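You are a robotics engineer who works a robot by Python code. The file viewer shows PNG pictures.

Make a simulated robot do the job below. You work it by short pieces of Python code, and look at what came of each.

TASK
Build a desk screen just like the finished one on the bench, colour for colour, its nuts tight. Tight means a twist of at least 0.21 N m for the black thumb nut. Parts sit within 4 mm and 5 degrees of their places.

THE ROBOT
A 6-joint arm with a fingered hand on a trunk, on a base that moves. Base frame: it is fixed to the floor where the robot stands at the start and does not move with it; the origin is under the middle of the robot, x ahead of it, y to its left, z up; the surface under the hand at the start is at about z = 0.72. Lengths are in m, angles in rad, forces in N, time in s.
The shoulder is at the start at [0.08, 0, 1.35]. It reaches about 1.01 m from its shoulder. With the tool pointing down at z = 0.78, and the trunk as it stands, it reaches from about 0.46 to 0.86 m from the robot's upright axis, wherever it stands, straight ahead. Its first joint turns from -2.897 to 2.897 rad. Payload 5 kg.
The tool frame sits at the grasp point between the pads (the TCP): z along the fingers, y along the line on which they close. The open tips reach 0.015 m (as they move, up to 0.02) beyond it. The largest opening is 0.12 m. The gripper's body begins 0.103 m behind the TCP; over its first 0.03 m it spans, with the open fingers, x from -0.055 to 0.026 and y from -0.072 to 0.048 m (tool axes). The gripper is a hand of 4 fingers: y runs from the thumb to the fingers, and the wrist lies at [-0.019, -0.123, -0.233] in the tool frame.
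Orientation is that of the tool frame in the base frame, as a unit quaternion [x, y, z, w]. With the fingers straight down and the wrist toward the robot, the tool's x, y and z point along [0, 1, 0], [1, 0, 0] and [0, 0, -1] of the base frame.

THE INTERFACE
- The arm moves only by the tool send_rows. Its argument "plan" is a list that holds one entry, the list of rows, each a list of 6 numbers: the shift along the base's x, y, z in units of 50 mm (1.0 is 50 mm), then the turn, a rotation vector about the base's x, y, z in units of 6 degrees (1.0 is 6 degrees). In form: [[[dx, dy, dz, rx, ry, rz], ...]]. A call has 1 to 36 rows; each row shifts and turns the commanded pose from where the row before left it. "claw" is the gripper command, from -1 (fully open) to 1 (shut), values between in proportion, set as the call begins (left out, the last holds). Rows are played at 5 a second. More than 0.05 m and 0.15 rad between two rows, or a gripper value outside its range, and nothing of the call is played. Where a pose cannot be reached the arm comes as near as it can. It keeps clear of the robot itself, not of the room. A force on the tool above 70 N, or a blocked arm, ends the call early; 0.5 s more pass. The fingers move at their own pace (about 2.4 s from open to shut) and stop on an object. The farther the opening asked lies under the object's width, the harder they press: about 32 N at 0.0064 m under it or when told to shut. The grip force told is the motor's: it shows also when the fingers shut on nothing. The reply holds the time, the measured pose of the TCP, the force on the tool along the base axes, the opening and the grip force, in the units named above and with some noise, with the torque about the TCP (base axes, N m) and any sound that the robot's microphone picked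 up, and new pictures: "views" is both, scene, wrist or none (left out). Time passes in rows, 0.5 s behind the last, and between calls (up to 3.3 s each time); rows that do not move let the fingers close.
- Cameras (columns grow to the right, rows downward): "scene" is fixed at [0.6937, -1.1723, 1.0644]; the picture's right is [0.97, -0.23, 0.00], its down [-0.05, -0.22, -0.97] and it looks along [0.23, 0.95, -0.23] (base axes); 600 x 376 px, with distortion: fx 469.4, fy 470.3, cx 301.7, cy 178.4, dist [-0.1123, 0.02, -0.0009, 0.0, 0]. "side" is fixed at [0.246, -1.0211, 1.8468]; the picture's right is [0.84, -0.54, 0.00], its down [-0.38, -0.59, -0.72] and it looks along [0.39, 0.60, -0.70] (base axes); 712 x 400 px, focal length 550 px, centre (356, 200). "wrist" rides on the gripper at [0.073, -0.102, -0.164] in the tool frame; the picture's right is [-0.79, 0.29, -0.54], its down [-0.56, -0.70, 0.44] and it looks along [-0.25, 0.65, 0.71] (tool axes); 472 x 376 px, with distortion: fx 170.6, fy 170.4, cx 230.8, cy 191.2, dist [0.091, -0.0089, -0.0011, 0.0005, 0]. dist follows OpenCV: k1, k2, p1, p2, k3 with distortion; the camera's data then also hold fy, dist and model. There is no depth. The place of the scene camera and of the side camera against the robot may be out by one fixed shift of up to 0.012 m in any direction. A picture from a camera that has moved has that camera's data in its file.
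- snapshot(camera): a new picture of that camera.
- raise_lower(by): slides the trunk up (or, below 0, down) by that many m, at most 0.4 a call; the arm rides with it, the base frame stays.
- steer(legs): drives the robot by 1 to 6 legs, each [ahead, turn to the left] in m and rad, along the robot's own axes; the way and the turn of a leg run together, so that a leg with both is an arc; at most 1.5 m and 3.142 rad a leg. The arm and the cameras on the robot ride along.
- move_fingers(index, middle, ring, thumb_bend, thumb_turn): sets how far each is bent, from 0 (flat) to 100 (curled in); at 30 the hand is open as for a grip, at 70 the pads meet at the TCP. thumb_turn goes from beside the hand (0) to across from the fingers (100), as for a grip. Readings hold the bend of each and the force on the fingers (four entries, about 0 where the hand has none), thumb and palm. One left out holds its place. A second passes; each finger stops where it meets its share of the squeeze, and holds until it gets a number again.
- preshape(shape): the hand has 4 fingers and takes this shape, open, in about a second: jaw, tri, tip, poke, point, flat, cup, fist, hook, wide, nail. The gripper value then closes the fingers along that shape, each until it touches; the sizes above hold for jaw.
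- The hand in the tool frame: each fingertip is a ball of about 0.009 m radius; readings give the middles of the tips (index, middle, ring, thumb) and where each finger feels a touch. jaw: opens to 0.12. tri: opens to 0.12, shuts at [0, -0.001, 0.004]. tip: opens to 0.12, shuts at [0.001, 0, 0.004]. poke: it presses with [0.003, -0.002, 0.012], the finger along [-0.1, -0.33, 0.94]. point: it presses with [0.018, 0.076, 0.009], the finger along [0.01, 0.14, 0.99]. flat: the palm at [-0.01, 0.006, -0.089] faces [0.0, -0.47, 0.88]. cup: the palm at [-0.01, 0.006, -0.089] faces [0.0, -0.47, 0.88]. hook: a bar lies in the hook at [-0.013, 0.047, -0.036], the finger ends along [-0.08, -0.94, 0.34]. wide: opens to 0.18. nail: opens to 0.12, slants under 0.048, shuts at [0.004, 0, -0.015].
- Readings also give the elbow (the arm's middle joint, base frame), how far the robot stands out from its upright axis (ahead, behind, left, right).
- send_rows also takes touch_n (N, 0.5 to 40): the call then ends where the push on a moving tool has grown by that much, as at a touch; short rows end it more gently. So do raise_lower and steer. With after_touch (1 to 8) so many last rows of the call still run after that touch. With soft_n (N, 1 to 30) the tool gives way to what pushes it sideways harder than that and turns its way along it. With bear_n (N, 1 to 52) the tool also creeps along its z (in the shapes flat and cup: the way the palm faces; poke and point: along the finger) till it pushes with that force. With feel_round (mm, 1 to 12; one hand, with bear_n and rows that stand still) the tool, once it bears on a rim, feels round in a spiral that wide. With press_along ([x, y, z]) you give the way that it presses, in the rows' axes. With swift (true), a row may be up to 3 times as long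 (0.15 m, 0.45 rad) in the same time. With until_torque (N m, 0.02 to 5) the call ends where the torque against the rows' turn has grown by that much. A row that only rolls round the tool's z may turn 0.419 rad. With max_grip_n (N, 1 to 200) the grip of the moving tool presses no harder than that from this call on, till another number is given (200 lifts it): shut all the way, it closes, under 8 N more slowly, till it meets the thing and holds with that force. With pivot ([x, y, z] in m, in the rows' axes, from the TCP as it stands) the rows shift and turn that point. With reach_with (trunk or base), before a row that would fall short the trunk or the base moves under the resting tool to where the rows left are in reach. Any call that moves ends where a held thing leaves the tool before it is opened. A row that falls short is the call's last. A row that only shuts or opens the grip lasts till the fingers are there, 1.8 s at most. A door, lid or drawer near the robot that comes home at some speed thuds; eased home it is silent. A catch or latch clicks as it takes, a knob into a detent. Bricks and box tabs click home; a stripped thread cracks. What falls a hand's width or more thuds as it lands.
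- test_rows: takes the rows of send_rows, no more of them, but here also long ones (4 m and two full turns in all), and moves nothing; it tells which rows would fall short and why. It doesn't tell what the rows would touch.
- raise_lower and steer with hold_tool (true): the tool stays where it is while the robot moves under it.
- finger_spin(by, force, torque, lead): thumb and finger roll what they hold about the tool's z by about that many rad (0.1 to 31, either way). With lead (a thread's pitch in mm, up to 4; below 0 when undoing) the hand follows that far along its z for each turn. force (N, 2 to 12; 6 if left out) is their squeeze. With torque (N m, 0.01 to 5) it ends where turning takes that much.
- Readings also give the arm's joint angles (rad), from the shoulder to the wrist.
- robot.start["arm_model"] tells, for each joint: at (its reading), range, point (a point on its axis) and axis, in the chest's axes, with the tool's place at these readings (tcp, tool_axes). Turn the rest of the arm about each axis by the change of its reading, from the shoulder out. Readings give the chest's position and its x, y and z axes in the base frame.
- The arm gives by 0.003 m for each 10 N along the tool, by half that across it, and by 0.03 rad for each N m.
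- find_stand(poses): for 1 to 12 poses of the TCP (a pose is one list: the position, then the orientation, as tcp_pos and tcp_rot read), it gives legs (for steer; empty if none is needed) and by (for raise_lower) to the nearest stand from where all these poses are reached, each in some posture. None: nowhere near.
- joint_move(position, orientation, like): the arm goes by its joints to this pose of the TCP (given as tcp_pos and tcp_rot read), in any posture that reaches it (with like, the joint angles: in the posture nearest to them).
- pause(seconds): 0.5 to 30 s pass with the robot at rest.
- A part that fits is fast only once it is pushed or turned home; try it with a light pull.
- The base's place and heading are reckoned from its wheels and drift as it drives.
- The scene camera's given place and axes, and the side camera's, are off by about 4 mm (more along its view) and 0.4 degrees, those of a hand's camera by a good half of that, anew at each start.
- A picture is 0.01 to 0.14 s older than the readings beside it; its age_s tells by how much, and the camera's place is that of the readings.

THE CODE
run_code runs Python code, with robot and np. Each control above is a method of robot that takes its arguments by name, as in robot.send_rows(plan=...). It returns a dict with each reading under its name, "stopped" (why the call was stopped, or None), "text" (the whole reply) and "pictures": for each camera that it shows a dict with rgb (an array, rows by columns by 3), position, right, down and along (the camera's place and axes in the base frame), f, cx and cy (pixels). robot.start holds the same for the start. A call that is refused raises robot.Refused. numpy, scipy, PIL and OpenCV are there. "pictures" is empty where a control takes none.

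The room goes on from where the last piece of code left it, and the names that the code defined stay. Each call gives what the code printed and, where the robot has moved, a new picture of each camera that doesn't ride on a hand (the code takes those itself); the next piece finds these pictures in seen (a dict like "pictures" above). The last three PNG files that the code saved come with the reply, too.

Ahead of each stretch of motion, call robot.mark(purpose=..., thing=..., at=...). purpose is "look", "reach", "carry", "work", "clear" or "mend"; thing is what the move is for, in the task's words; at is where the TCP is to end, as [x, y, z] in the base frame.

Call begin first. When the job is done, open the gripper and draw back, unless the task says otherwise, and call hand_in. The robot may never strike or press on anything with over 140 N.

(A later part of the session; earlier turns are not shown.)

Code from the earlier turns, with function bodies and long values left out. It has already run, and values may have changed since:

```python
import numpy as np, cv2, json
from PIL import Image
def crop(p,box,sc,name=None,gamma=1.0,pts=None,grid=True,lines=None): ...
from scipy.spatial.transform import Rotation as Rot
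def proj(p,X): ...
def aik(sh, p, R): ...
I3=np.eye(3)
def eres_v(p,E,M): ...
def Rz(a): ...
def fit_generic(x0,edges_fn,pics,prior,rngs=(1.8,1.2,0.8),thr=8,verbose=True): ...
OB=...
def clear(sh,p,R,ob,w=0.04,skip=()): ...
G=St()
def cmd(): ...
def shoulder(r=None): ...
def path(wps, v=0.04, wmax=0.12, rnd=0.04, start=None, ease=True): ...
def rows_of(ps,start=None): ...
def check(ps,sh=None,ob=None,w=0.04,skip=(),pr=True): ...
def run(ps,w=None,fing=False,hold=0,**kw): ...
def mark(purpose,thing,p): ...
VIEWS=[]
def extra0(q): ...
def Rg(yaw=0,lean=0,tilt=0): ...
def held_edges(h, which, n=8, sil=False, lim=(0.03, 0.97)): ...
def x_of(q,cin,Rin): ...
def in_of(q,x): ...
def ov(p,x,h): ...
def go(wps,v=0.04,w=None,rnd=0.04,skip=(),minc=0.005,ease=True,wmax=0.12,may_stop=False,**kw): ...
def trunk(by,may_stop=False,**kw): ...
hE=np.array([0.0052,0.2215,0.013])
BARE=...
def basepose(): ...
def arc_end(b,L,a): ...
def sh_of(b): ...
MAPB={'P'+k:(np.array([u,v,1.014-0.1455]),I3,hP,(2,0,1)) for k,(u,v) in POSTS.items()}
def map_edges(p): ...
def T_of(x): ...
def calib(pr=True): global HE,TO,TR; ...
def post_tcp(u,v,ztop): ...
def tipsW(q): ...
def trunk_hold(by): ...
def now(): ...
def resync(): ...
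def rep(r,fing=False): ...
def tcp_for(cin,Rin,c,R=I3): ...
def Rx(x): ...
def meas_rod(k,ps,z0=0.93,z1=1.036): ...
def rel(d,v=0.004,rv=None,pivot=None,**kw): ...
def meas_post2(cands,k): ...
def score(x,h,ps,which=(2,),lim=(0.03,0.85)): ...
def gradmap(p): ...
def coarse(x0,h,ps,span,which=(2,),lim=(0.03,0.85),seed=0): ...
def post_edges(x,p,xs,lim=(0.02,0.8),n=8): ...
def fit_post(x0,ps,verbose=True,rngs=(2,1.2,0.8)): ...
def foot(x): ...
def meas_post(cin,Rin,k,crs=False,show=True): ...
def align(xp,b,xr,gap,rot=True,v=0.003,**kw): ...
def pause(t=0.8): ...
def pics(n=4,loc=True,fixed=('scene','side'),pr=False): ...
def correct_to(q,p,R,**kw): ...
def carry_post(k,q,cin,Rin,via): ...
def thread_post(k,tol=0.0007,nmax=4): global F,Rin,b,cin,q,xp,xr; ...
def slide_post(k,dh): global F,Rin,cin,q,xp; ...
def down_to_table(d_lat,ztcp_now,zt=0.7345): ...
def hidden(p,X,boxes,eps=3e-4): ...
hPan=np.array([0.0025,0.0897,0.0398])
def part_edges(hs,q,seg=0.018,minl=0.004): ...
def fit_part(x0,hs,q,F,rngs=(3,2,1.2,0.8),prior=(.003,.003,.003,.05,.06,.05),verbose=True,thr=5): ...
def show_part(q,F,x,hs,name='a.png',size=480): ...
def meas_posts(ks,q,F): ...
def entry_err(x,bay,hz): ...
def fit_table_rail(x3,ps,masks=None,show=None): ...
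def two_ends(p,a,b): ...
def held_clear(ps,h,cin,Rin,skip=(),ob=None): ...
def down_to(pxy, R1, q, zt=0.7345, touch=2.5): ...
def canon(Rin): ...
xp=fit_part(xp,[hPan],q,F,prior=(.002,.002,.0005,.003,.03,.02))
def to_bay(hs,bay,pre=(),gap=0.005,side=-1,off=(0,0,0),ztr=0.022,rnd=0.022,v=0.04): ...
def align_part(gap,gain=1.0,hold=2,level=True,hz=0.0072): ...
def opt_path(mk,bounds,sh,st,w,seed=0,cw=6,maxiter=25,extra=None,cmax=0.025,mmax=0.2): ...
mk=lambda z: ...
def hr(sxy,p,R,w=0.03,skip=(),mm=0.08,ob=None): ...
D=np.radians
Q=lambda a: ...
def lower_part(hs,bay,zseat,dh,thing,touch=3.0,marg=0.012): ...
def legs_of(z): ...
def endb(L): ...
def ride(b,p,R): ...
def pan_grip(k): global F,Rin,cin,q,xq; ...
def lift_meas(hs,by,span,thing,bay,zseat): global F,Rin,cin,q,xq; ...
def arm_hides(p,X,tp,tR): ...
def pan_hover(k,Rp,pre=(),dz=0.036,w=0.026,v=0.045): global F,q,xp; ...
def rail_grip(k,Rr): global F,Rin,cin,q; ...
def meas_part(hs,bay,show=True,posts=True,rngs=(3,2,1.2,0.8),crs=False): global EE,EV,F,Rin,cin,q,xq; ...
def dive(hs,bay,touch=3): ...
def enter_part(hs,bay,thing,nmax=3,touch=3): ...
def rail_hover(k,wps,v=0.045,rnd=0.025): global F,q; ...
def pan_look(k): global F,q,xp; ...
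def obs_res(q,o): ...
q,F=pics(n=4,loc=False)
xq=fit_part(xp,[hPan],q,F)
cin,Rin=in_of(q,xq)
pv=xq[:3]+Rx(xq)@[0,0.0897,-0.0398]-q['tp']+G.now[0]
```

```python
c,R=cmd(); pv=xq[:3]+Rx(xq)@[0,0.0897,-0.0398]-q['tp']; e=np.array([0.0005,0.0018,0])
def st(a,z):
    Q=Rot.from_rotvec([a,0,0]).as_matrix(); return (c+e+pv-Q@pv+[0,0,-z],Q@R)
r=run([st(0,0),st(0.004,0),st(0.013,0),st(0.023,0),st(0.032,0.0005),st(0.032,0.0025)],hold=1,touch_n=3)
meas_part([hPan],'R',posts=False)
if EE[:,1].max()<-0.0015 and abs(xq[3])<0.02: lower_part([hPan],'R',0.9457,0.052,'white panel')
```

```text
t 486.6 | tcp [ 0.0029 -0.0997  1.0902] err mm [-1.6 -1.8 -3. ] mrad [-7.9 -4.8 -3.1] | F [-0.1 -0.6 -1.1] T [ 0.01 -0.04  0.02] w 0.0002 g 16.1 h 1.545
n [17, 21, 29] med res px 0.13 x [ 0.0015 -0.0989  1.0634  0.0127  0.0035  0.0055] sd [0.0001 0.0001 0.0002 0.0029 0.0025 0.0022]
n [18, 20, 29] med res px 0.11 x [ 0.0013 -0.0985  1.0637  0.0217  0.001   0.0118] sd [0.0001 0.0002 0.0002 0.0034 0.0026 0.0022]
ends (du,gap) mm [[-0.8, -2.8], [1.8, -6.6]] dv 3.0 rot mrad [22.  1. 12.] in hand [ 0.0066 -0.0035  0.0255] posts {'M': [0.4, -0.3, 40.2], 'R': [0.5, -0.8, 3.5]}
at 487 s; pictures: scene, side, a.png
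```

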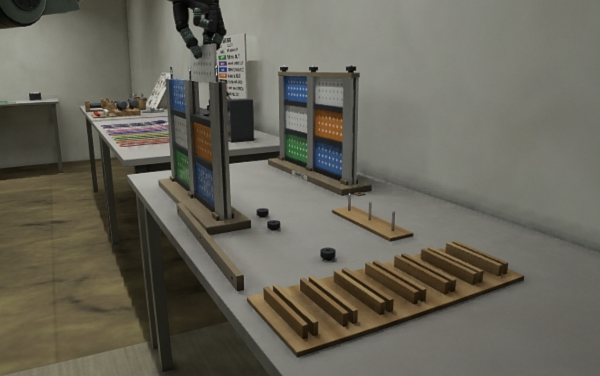

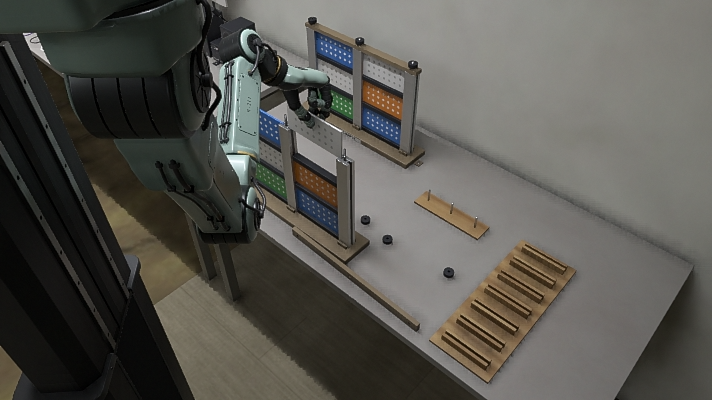

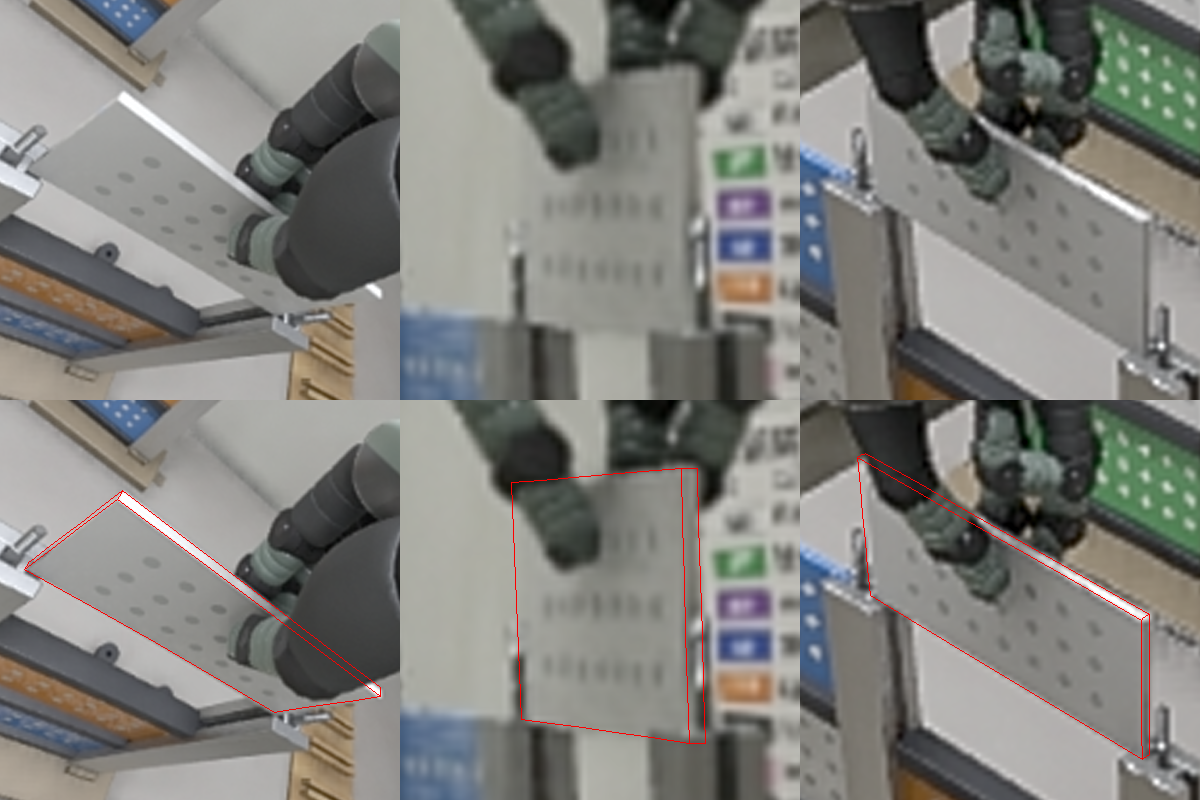

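```python
EV=0.0018; xq[3]=0.018
lower_part([hPan],'R',0.9457,0.05,'white panel')
```

```text
clear 0.03972908111722723 margin 0.353190566911062 arm part 0.016188368023655027
rows 3 clear 0.069 rodR/26 at row 2; joint margin 0.36 at row 0
t 487.6 | tcp [ 0.0032 -0.1022  1.0753] err mm [-1.  -3.1 -1.7] mrad [-6.9 -7.8 -2.2] | F [ 0.   0.8 -0.2] T [0.   0.01 0.  ] w 0.0002 g 15.7 h 1.545
t 488.8 | tcp [ 0.0035 -0.1022  1.0245] err mm [-0.7 -3.1 -2.5] mrad [-5.9 -5.2 -2.4] | F [ 0.5  0.1 -1. ] T [-0.01  0.04 -0.02] w 0.0002 g 16.0 h 1.495
n [11, 16, 16] med res px 0.09 x [ 0.0008 -0.0996  0.9983 -0.0091  0.0008 -0.0064] sd [0.0002 0.003  0.0002 0.0035 0.0024 0.0034]
ends (du,gap) mm [[0.3, -70.9], [-0.2, -69.3]] dv 0.6 rot mrad [-9.  1. -6.] in hand [ 0.0067 -0.0036  0.0258] posts {'M': [0.4, -0.3, 40.2], 'R': [0.5, -0.8, 3.5]}
t 490.6 | tcp [ 0.0025 -0.1034  1.0138] err mm [0. 0. 0.] mrad [0. 0. 0.] | F [-0.4  0.5  0.9] T [ 0.01 -0.    0.01] w 0.0002 g 16.1 h 1.495
   ff [9.5, 6.9, 0.1, 0.0, 16.3, 0.1] tips [[0.0117, 0.0054, 0.0053], [-0.011, 0.0086, 0.0049], [-0.0327, -0.0056, -0.0781], [0.0014, -0.0105, 0.0029]]
   >> touch: [[0.0126, -0.0003, 0.0047], [-0.0108, 0.0027, 0.0036], -, [0.0009, -0.0036, 0.0038]]
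   >> stopped in row 7: the force on the tool changed by as much as was asked; the commanded pose now lies on the row's line, as far along as the tool got
n [11, 11, 15] med res px 0.07 x [ 0.0003 -0.1001  0.9865 -0.0139  0.002  -0.0101] sd [0.0002 0.003  0.0003 0.0076 0.0026 0.0062]
ends (du,gap) mm [[0.1, -83.1], [-1.1, -80.7]] dv -0.1 rot mrad [-14.   2. -10.] in hand [ 0.0067 -0.0036  0.0256] posts {'M': [0.4, -0.3, 40.2], 'R': [0.5, -0.8, 3.5]}
bottom 0.9466623938271257 seat 0.9457
at 491 s; pictures: scene, side, a.png
```

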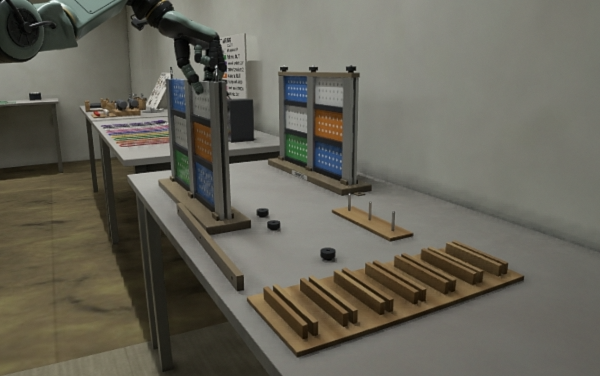

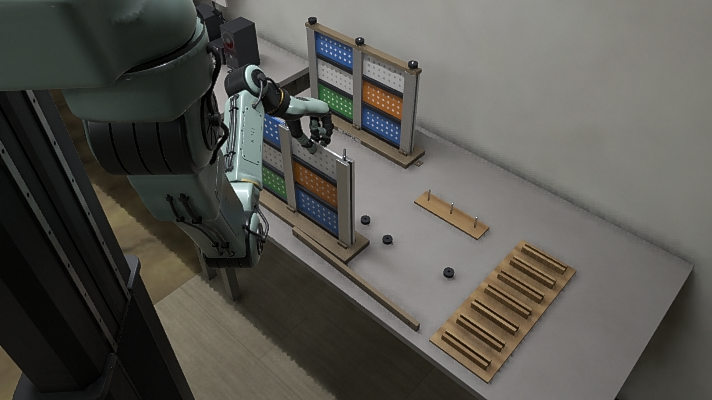

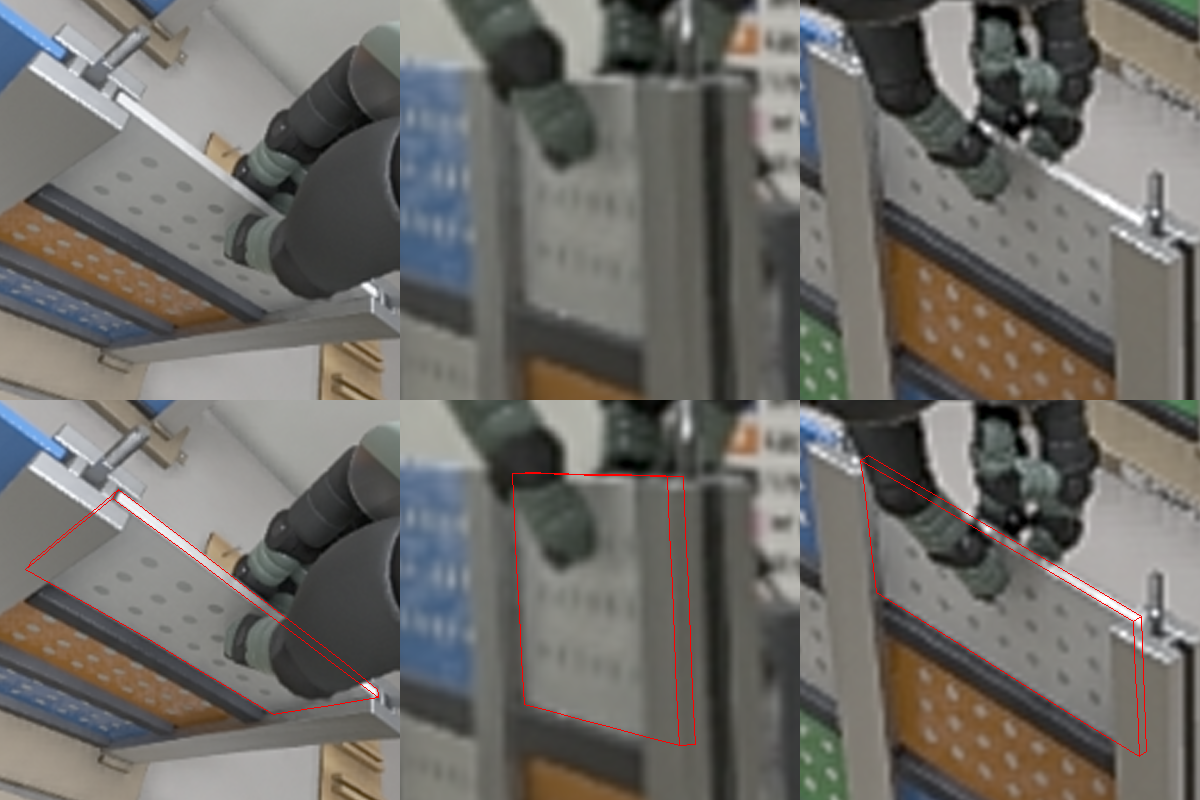

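```python
MAPB['pR2']=(np.array([0,-0.1,0.9853]),I3,hPan,()); OB['panR']=((0,-0.1,0.881),(0.003,0.09,0.144))
sh=shoulder(); c,R=cmd()
Ry=lambda a:Rot.from_rotvec([0,a,0]).as_matrix()
Rb=Rg(BARE[5],0,0); pg=BARE[:3]+Rz(BARE[5])@[0,-0.028,0]; pg[2]=0.739
wp=[(c+[0,0,0.004],R),(c+[0,0,0.05],R),(np.array([-0.10,-0.13,1.055]),Rg(0,D(5),0)),(np.array([-0.10,-0.28,0.88]),Rb),(pg+[0,0,0.036],Rb)]
check(path(wp,v=0.045,rnd=0.025),w=0.026); print(clear(sh,pg,Rb,OB,0.026,skip=('bar',)))
Rh=Ry(-np.pi/2)@Rg(0,0,0); print(Rh.round(2))
cin_b=np.array([0.028,-0.001,0.0075]); Rin_b=Rg(0,0,0).T
OBn={k:v for k,v in OB.items() if k!='bar'}
wpc=[(pg+[-0.004,0,0.04],Rb),(np.array([-0.10,-0.26,0.88]),Ry(-0.2)@Rg(0,0,0)),(np.array([-0.09,-0.07,1.06]),Ry(-1.3)@Rg(0,0,0)),(np.array([-0.045,-0.028,1.085]),Rh),(np.array([-0.0075,-0.028,1.082]),Rh),(np.array([-0.0075,-0.028,1.05]),Rh)]
for h in(1.3,1.4,1.495):
    psc=path(wpc,start=(pg,Rb),rnd=0.02); print(h,end=' '); check(psc,sh=np.r_[sh[:2],h],ob=OBn,w=0.011,skip=('panR',))
print(held_clear(psc[2:-3],hE,cin_b,Rin_b,ob=OBn))
print([np.round(aik(sh,p,R)[:3],2).tolist() for p,R in psc[::3]])
rows=rows_of([(wp[1]),(wp[2]),(wp[3]),(pg,Rb)]+psc[::2]+[psc[-1]])
print(robot.test_rows(plan=[rows])['text'])
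```

```text
rows 13 clear 0.025 pR/19 at row 6; joint margin 0.22 at row 3
(np.float64(0.06799843457263233), np.float64(0.5080266119384735), 'pR/14')
[[ 0.  0.  1.]
 [ 1.  0.  0.]
 [ 0.  1. -0.]]
1.3 rows 19 clear 0.011 pM/17 at row 18; joint margin 0.10 at row 5
1.4 rows 19 clear 0.011 pM/17 at row 18; joint margin 0.33 at row 5
1.495 rows 19 clear 0.011 pM/17 at row 18; joint margin 0.26 at row 18
(0.0296, 'rodM', 13)
[[-0.15, 1.55, 0.78], [-0.3, 1.92, 0.89], [-0.34, 1.96, 0.87], [-0.28, 1.83, 1.0], [-0.14, 1.61, 1.16], [0.1, 1.2, 1.31], [0.25, 0.87, 1.41]]
every row is in reach
fingertips at the last pose, as now bent (base frame): [[0.697, -0.013, 1.057], [0.703, -0.035, 1.06], [0.629, -0.079, 1.046], [0.697, -0.024, 1.04]]
at 491 s; pictures: scene, side
```

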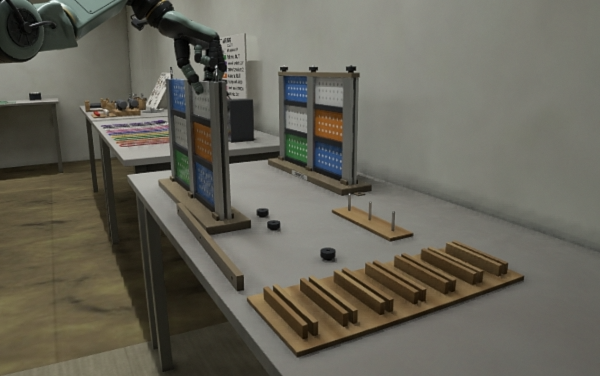

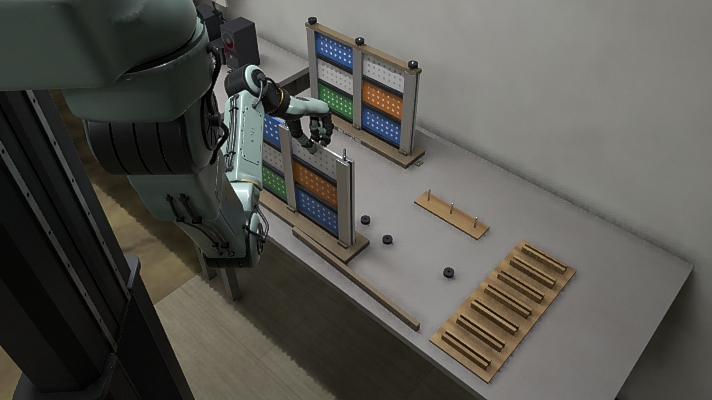

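```python
mark('clear','white panel',c+[0,0,0.05])
run([],w=0.026,hold=2)
mark('reach','top bar',pg)
go(wp,v=0.045,rnd=0.025,fing=True)
q,F=pics(n=6,pr=True); MBbar=MAPB.pop('bar')
def fn(x,p,xs):
    return part_edges([np.array([x[6],x[7],x[8]])],q)(x[:6],p,xs[:6])
xb=fit_part(BARE,[hE],q,F,prior=(.002,.002,.001,.003,.03,.02)); show_part(q,F,xb,[hE],size=480); print(tipsW(q))
crop(q,(0,0,472,376),3,'b.png',gamma=0.8)
st=robot.start['pictures']; Image.fromarray(np.array(st['side']['rgb'],np.uint8)).resize((1424,800),Image.LANCZOS).save('c.png')
```

```text
t 492.3 | tcp [ 0.0025 -0.1036  1.0135] err mm [ 0.  -0.2 -0.3] mrad [-0.1  0.2 -0.3] | F [0.  0.1 0.2] T [0.01 0.02 0.01] w 0.0259 g 0.1 h 1.495
rows 13 clear 0.025 pR/19 at row 6; joint margin 0.22 at row 3
t 495.4 | tcp [-0.0689 -0.3061  0.775 ] err mm [2.3 2.5 0. ] mrad [ 0.5  2.  -0.9] | F [0.3 0.3 0. ] T [-0.03  0.02  0.02] w 0.0259 g 0.0 h 1.495
   ff [0.1, 0.0, 0.0, 0.0, 0.1, 0.0] tips [[0.0106, 0.0222, 0.0034], [-0.011, 0.0222, 0.0049], [-0.0325, -0.0088, -0.0645], [0.0003, -0.0231, 0.0039]]
loc: dots 0 edges 17 shift mm [-1.4  1.5 -1. ] rot mrad [-1.8  0.9 -0.7] sd [0.7 0.4 0.9 2.2 3.2 0.8] med 0.27
n [40, 44, 38] med res px 0.08 x [-0.072  -0.2803  0.7355  0.0189 -0.0219 -0.0248] sd [0.0003 0.0004 0.0005 0.0021 0.0037 0.001 ]
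[[-0.048  -0.2952  0.7707]
 [-0.0487 -0.3167  0.7692]
 [-0.0803 -0.337   0.8387]
 [-0.0936 -0.3038  0.7703]]
at 495 s; pictures: scene, side, a.png, b.png, c.png
```

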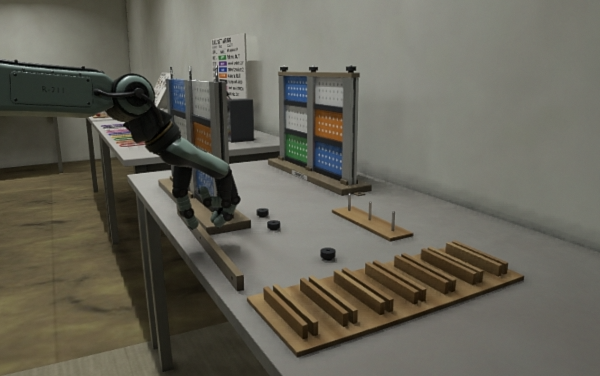

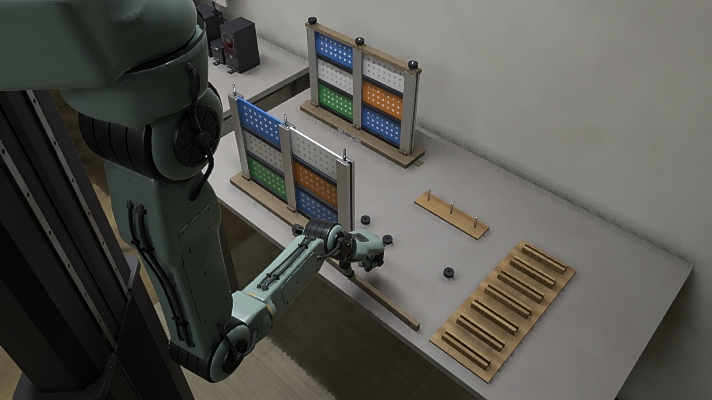

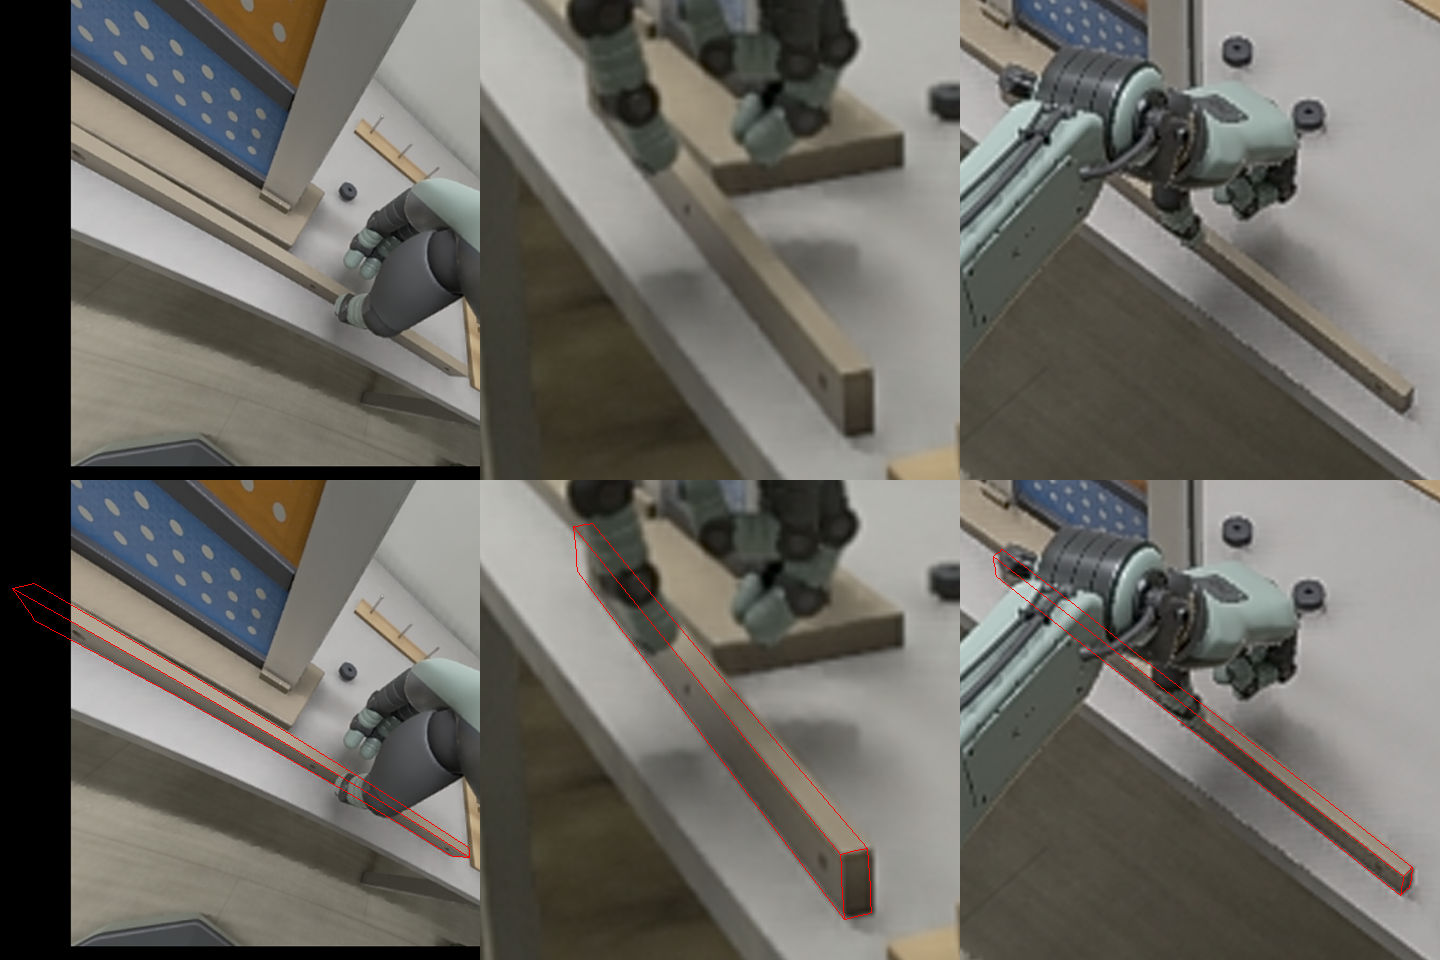

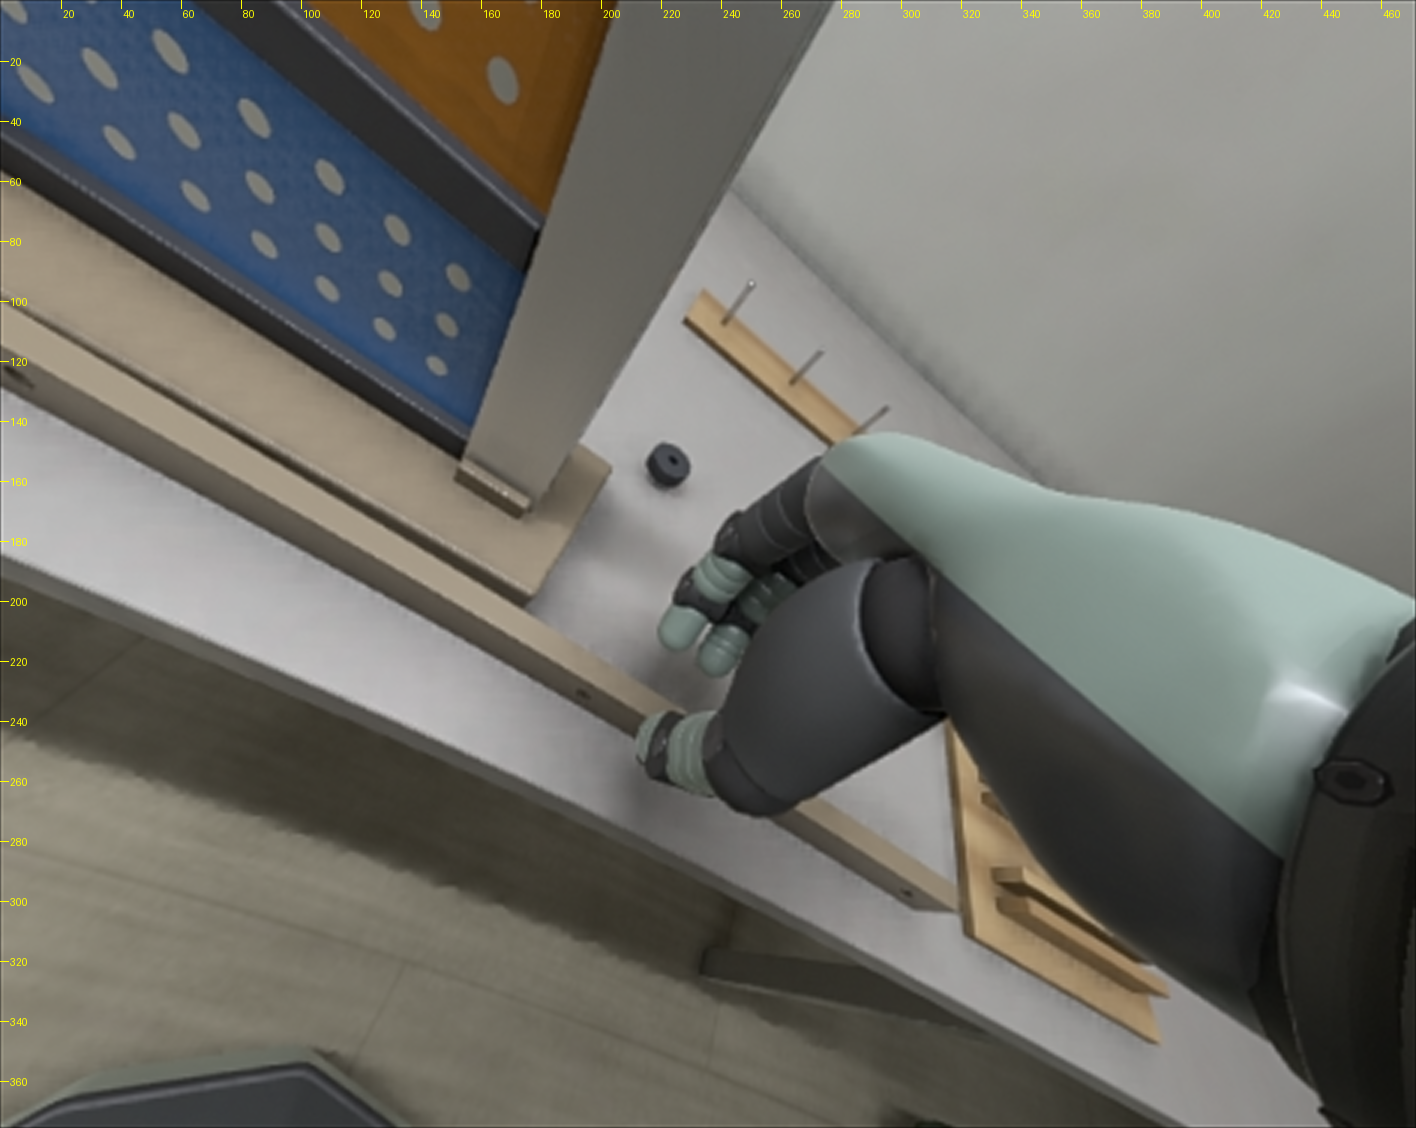

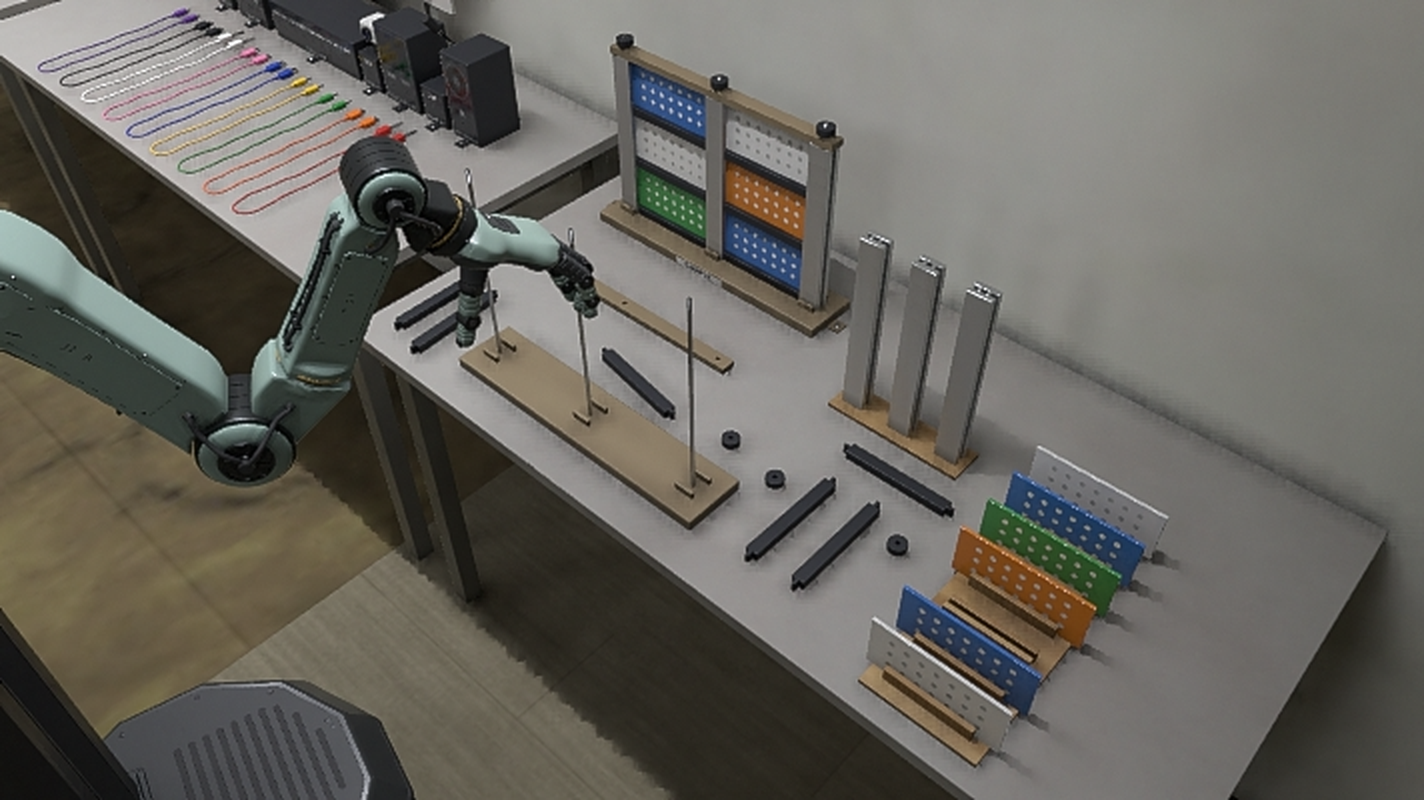

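```python
def fit_dims(x0,h0,q,F,prior,hp,rngs=(1.5,1.0,0.8)):
    cache={}
    def fn(x,p,xs):
        key=(id(p),xs.tobytes())
        if key not in cache:
            E=part_edges([xs[6:]],q)(xs[:6],p,xs[:6]); cache[key]=((E-xs[:3])@Rx(xs))/xs[6:]
        return x[:3]+(cache[key]*x[6:])@Rx(x).T
    return fit_generic(np.r_[x0,h0],fn,[q]+list(F.values()),list(prior)+list(hp),rngs=rngs,thr=5)
x9=fit_dims(np.r_[BARE[:2],0.7316,0,0,BARE[5]],hE,q,F,(.002,.002,.001,.001,.01,.01),(.001,.001,.001))
xb=x9[:6]; hE2=x9[6:]
def hole_lines(p,x,h,face,r=0.0035,ax=0):
    th=np.linspace(0,2*np.pi,24); L=[]
    for v in(-0.2,0,0.2):
        P=np.c_[np.full(24,face*h[0]),v+r*np.cos(th),r*np.sin(th)] if ax==0 else np.c_[r*np.sin(th),v+r*np.cos(th),np.full(24,face*h[2])]
        L.append([tuple(a) for a in proj(p,x[:3]+P@Rx(x).T)])
    return L
ims=[]
for p,v,s in((q,0.2,14),(q,0,10),(q,-0.2,10),(F['scene'],-0.2,12)):
    cc=proj(p,xb[:3]+Rx(xb)@[-0.005,v,0])[0].astype(int)
    ims.append(np.concatenate([np.array(crop(p,(cc[0]-s,cc[1]-s,cc[0]+s,cc[1]+s),180/s,gamma=0.8,lines=l,grid=False).resize((360,360))) for l in(None,ov(p,xb,hE2)+hole_lines(p,xb,hE2,-1))]))
Image.fromarray(np.concatenate(ims,1)).save('a.png')
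```

```text
n [49, 48, 39] med res px 0.06 x [-0.0716 -0.2817  0.7357  0.0003 -0.01   -0.0349  0.0059  0.2217  0.0127] sd [0.0002 0.001  0.0004 0.0011 0.0142 0.0006 0.0001 0.001  0.0004]
at 495 s; pictures: a.png
```

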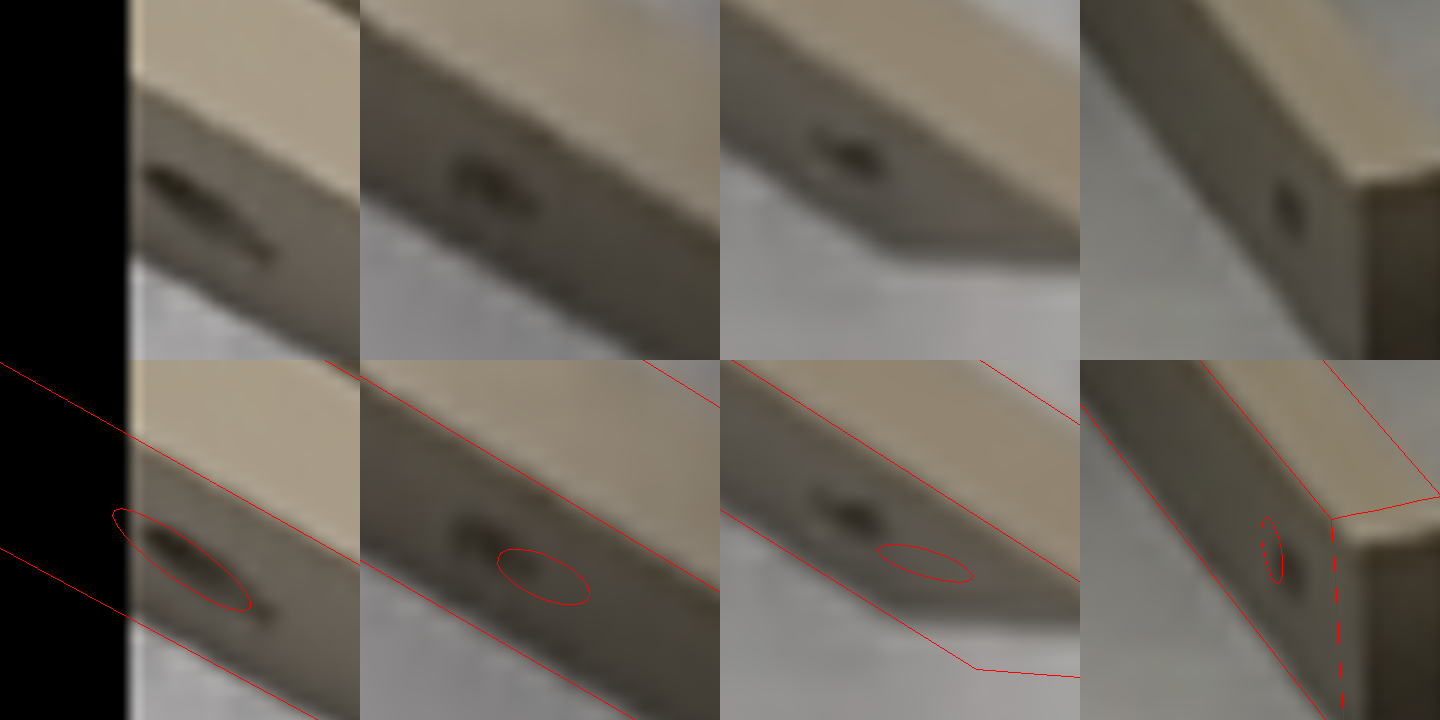

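```python
x9=fit_dims(np.r_[BARE[:2],0.7313,0,0,BARE[5]],np.array([0.0059,0.2215,0.0128]),q,F,(.002,.002,.00003,.0002,.003,.01),(.001,.001,.0005),rngs=(2.5,1.5,1.0,0.8))
xb=x9[:6]; hE2=x9[6:]
ims=[]
for p,v,s in((q,0.2,14),(q,0,10),(q,-0.2,14),(F['scene'],-0.2,14)):
    cc=proj(p,xb[:3]+Rx(xb)@[-0.005,v,0])[0].astype(int)
    ims.append(np.concatenate([np.array(crop(p,(cc[0]-s,cc[1]-s,cc[0]+s,cc[1]+s),180/s,gamma=0.8,lines=l,grid=False).resize((360,360))) for l in(None,ov(p,xb,hE2)+hole_lines(p,xb,hE2,-1))]))
Image.fromarray(np.concatenate(ims,1)).save('a.png')
```

```text
n [49, 55, 41] med res px 0.12 x [-0.0691 -0.2807  0.7313 -0.     -0.0007 -0.0333  0.0061  0.2212  0.0126] sd [0.0001 0.001  0.     0.0002 0.0032 0.0003 0.0001 0.001  0.0001]
at 495 s; pictures: a.png
```

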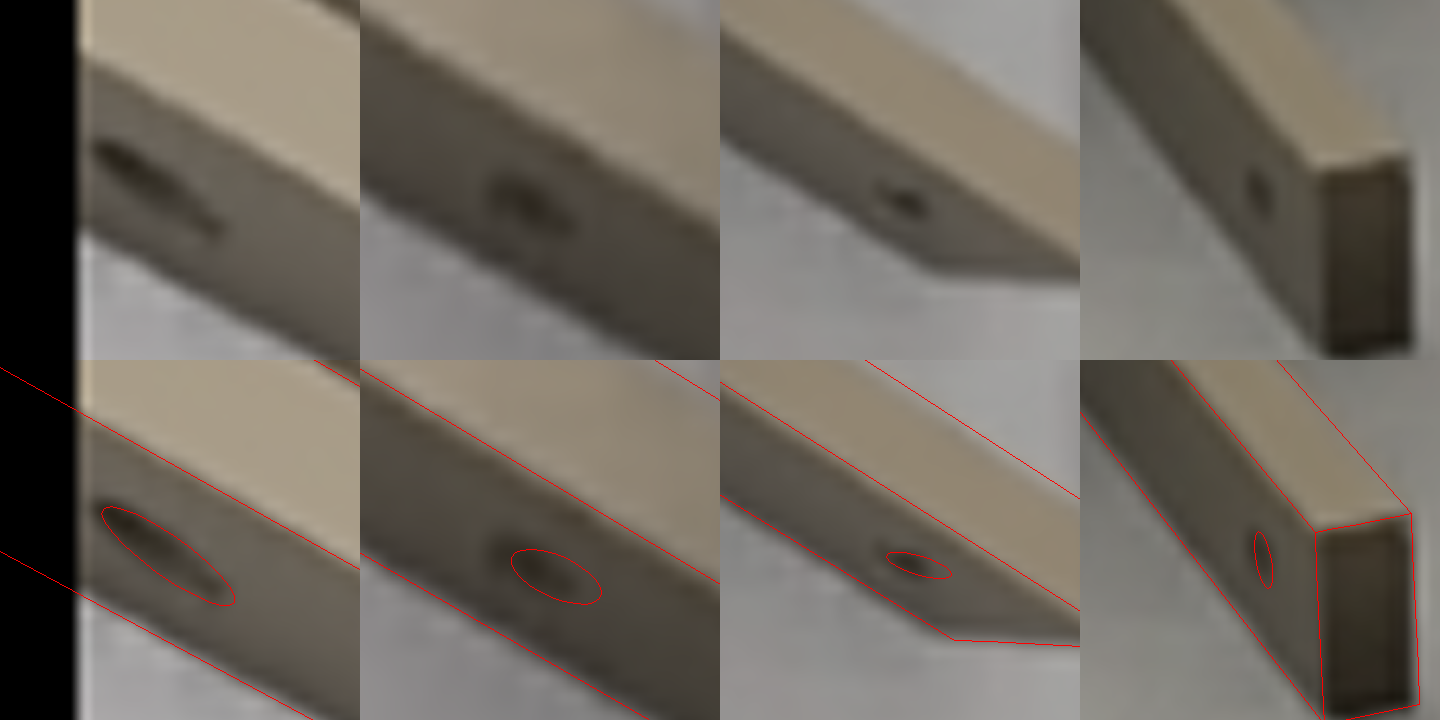

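```python
hE=np.array([0.006,0.2213,0.0126]); xb[1]+=0.0008
OB.pop('bar'); T_=tipsW(q); um=((T_[0,0]+T_[1,0])/2+T_[3,0])/2; tg=xb[:3]+Rx(xb)@[0,-0.029,0]
d=np.array([tg[0]-um,tg[1]-T_[3,1],0.7385-q['tp'][2]]); print(d)
c,R=cmd(); go([(c+[d[0],d[1],-0.012],R),(c+d,R)],v=0.012,rnd=0.005,fing=True)
r=run([],w=0,hold=3,max_grip_n=22,fing=True)
q,F=pics(n=4,pr=True); x9=fit_dims(xb,hE,q,F,(.002,.0003,.00003,.0002,.01,.01),(1e-5,1e-5,1e-5)); xq=x9[:6]; cin,Rin=in_of(q,xq); show_part(q,F,xq,[hE],size=480); print(cin,tipsW(q))
```

```text
[ 0.0009 -0.005  -0.0356]
rows 5 clear 0.070 pR/14 at row 0; joint margin 0.51 at row 4
t 496.8 | tcp [-0.0706 -0.3109  0.738 ] err mm [-0.3  2.7 -1.4] mrad [ 2.   2.3 -2. ] | F [-0.3  1.3 -0.6] T [0.   0.01 0.02] w 0.0259 g 0.1 h 1.495
   ff [0.0, 0.0, 0.0, 0.0, 0.1, 0.0] tips [[0.0106, 0.0222, 0.0034], [-0.011, 0.0222, 0.0049], [-0.0325, -0.0088, -0.0645], [0.0003, -0.0231, 0.0039]]
t 498.5 | tcp [-0.0709 -0.3112  0.7378] err mm [-0.6  2.5 -1.6] mrad [ 1.5  2.7 -2. ] | F [-0.   0.  -0.1] T [-0.02 -0.01  0.02] w 0.0068 g 21.7 h 1.495
   ff [9.3, 11.5, 0.0, 0.0, 21.1, 0.0] tips [[0.0114, 0.0128, 0.0041], [-0.0111, 0.0134, 0.0052], [-0.0323, -0.0086, -0.0715], [0.0004, -0.0122, 0.0025]]
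   >> touch: [[0.0112, 0.0069, 0.0039], [-0.0107, 0.0067, 0.0044], -, [-0.0001, -0.0051, 0.0043]]
loc: dots 0 edges 12 shift mm [-0.1  0.7 -1.4] rot mrad [-2.5 -0.3  1. ] sd [0.5 0.5 0.8 3.2 2.8 1.2] med 0.24
n [47, 36, 38] med res px 0.12 x [-0.0694 -0.2803  0.7313  0.      0.0162 -0.0377  0.006   0.2213  0.0126] sd [0.0001 0.0003 0.     0.0002 0.0043 0.0003 0.     0.     0.    ]
[0.0305 0.0005 0.0053] [[-0.0577 -0.2998  0.7325]
 [-0.0579 -0.3223  0.7314]
 [-0.0805 -0.3427  0.8082]
 [-0.0831 -0.31    0.7341]]
at 498 s; pictures: scene, side, a.png
```

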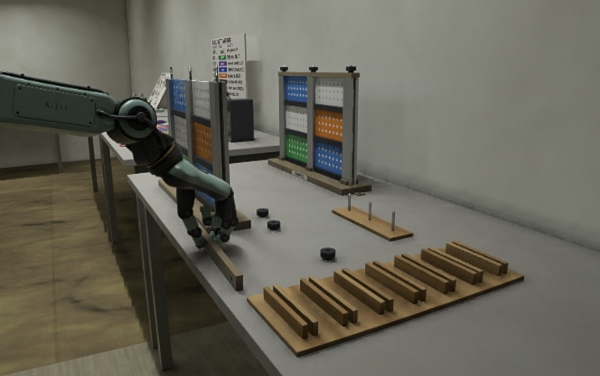

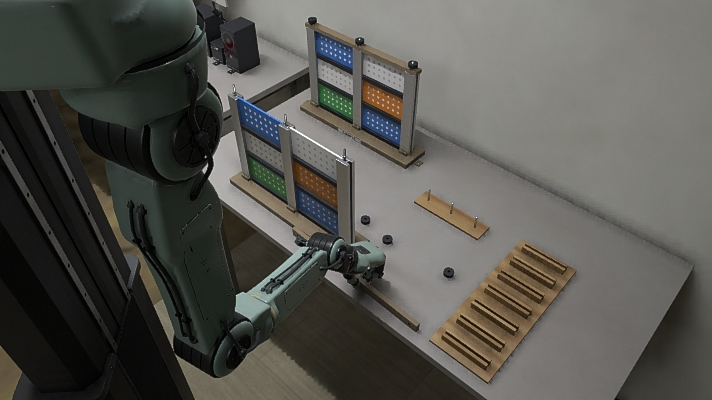

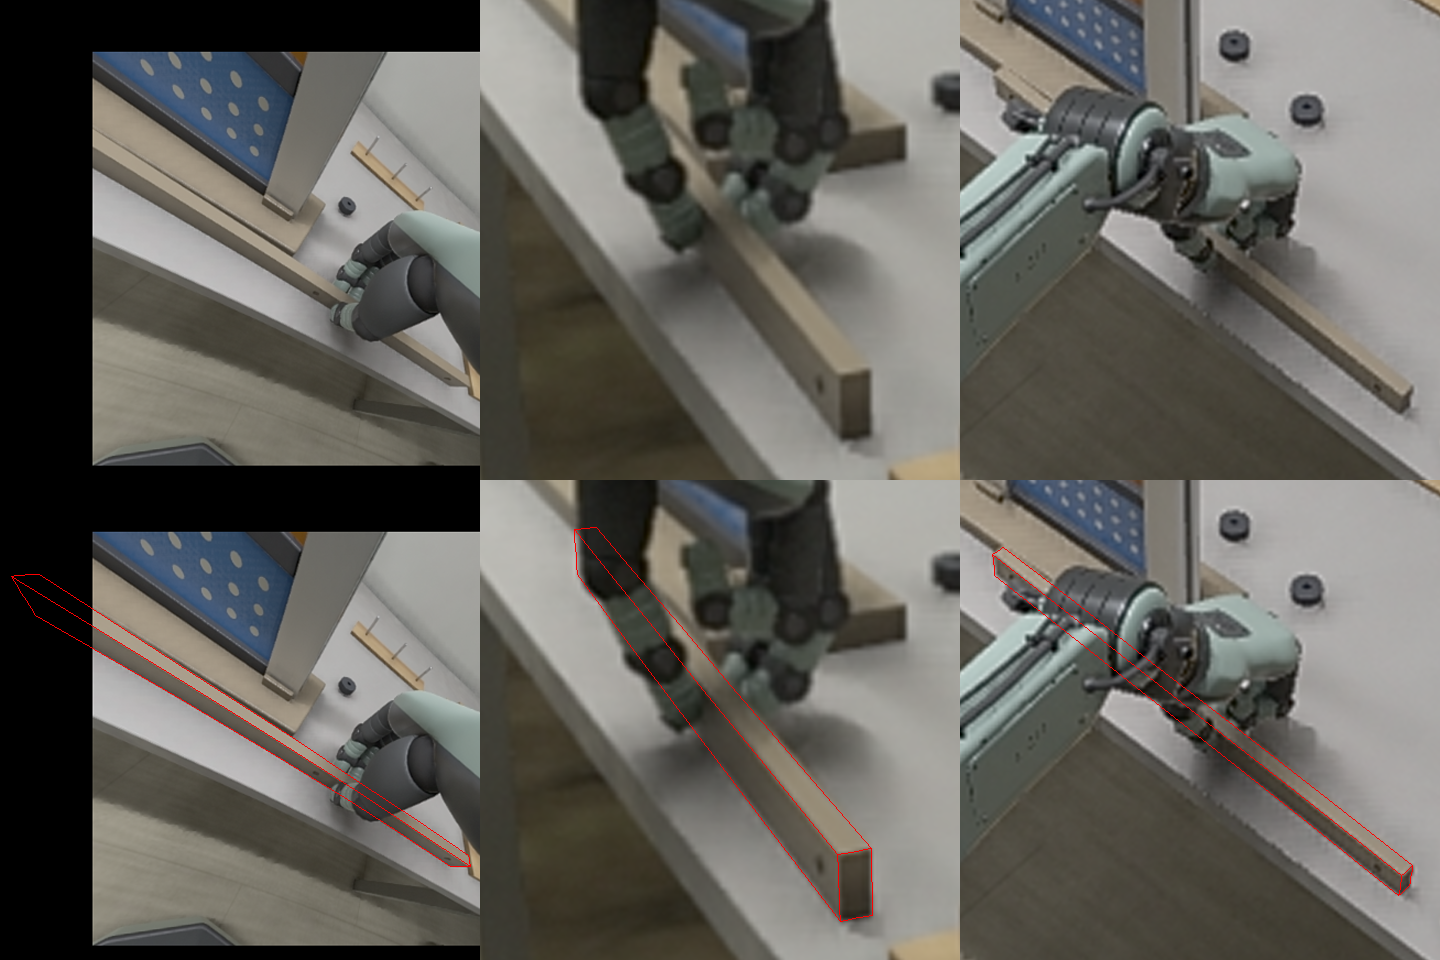

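```python
hB=np.array([0.0126,0.2213,0.006]); Rin=Rin@Ry(np.pi/2)
pt,Rt_=tcp_for(cin,Rin,(0,0,1.049)); print(pt,Rot.from_matrix(Rt_@Rh.T).as_rotvec()); mark('carry','top bar',pt)
c,R=cmd(); go([(c+[0,0,0.012],R),(c+[-0.008,0,0.05],R)],v=0.018,rnd=0.008,fing=True)
q,F=pics(n=4,pr=True); x0=x_of(q,cin,Rin)
def fit_rel(x0,hs,q,F,prior=(.002,.002,.002,.04,.04,.04),rngs=(3,2,1.2,0.8),verbose=True):
    # small rotation vector about the work axes on top of x0
    R0=Rx(x0); pe_=part_edges(hs,q); full=lambda y:np.r_[y[:3],Rot.from_matrix(Rot.from_rotvec(y[3:]).as_matrix()@R0).as_rotvec()]
    y=fit_generic(np.r_[x0[:3],0,0,0],lambda y,p,ys:pe_(full(y),p,full(ys)),[q]+list(F.values()),prior,rngs=rngs,thr=5,verbose=verbose); return full(y)
xq=fit_rel(x0,[hB],q,F,prior=(.001,.0005,.0003,.04,.04,.04),rngs=(4,3,2,1.2,0.8)); print(in_of(q,xq)[0]); show_part(q,F,xq,[hB],size=480)
```

```text
[-0.0053 -0.0305  1.0485] [-0.0031 -0.0138 -0.0008]
rows 5 clear 0.072 pR/14 at row 0; joint margin 0.52 at row 0
t 499.8 | tcp [-0.077  -0.3143  0.791 ] err mm [ 1.3 -0.7  1.6] mrad [ 1.5  3.3 -1.3] | F [-0.1 -0.7 -2.2] T [-0.04  0.01 -0.01] w 0.0068 g 22.6 h 1.495
   ff [9.2, 11.5, 0.0, 0.0, 20.8, 0.0] tips [[0.0114, 0.0128, 0.0041], [-0.0117, 0.0128, 0.0044], [-0.033, -0.0047, -0.0787], [0.0004, -0.0122, 0.0025]]
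   >> touch: [[0.0112, 0.0068, 0.004], [-0.0103, 0.0069, 0.0038], -, [-0.0001, -0.005, 0.0039]]
loc: dots 0 edges 10 shift mm [-1.3  1.  -0.1] rot mrad [-2.4  0.5  0.9] sd [0.9 0.6 1.5 3.6 3.1 1.2] med 0.17
n [46, 35, 35] med res px 0.06 x [-0.0771 -0.284   0.7855 -0.0126 -0.004  -0.0069] sd [0.0002 0.0003 0.0004 0.0019 0.0035 0.0011]
[0.0297 0.0002 0.0055]
at 500 s; pictures: scene, side, a.png
```

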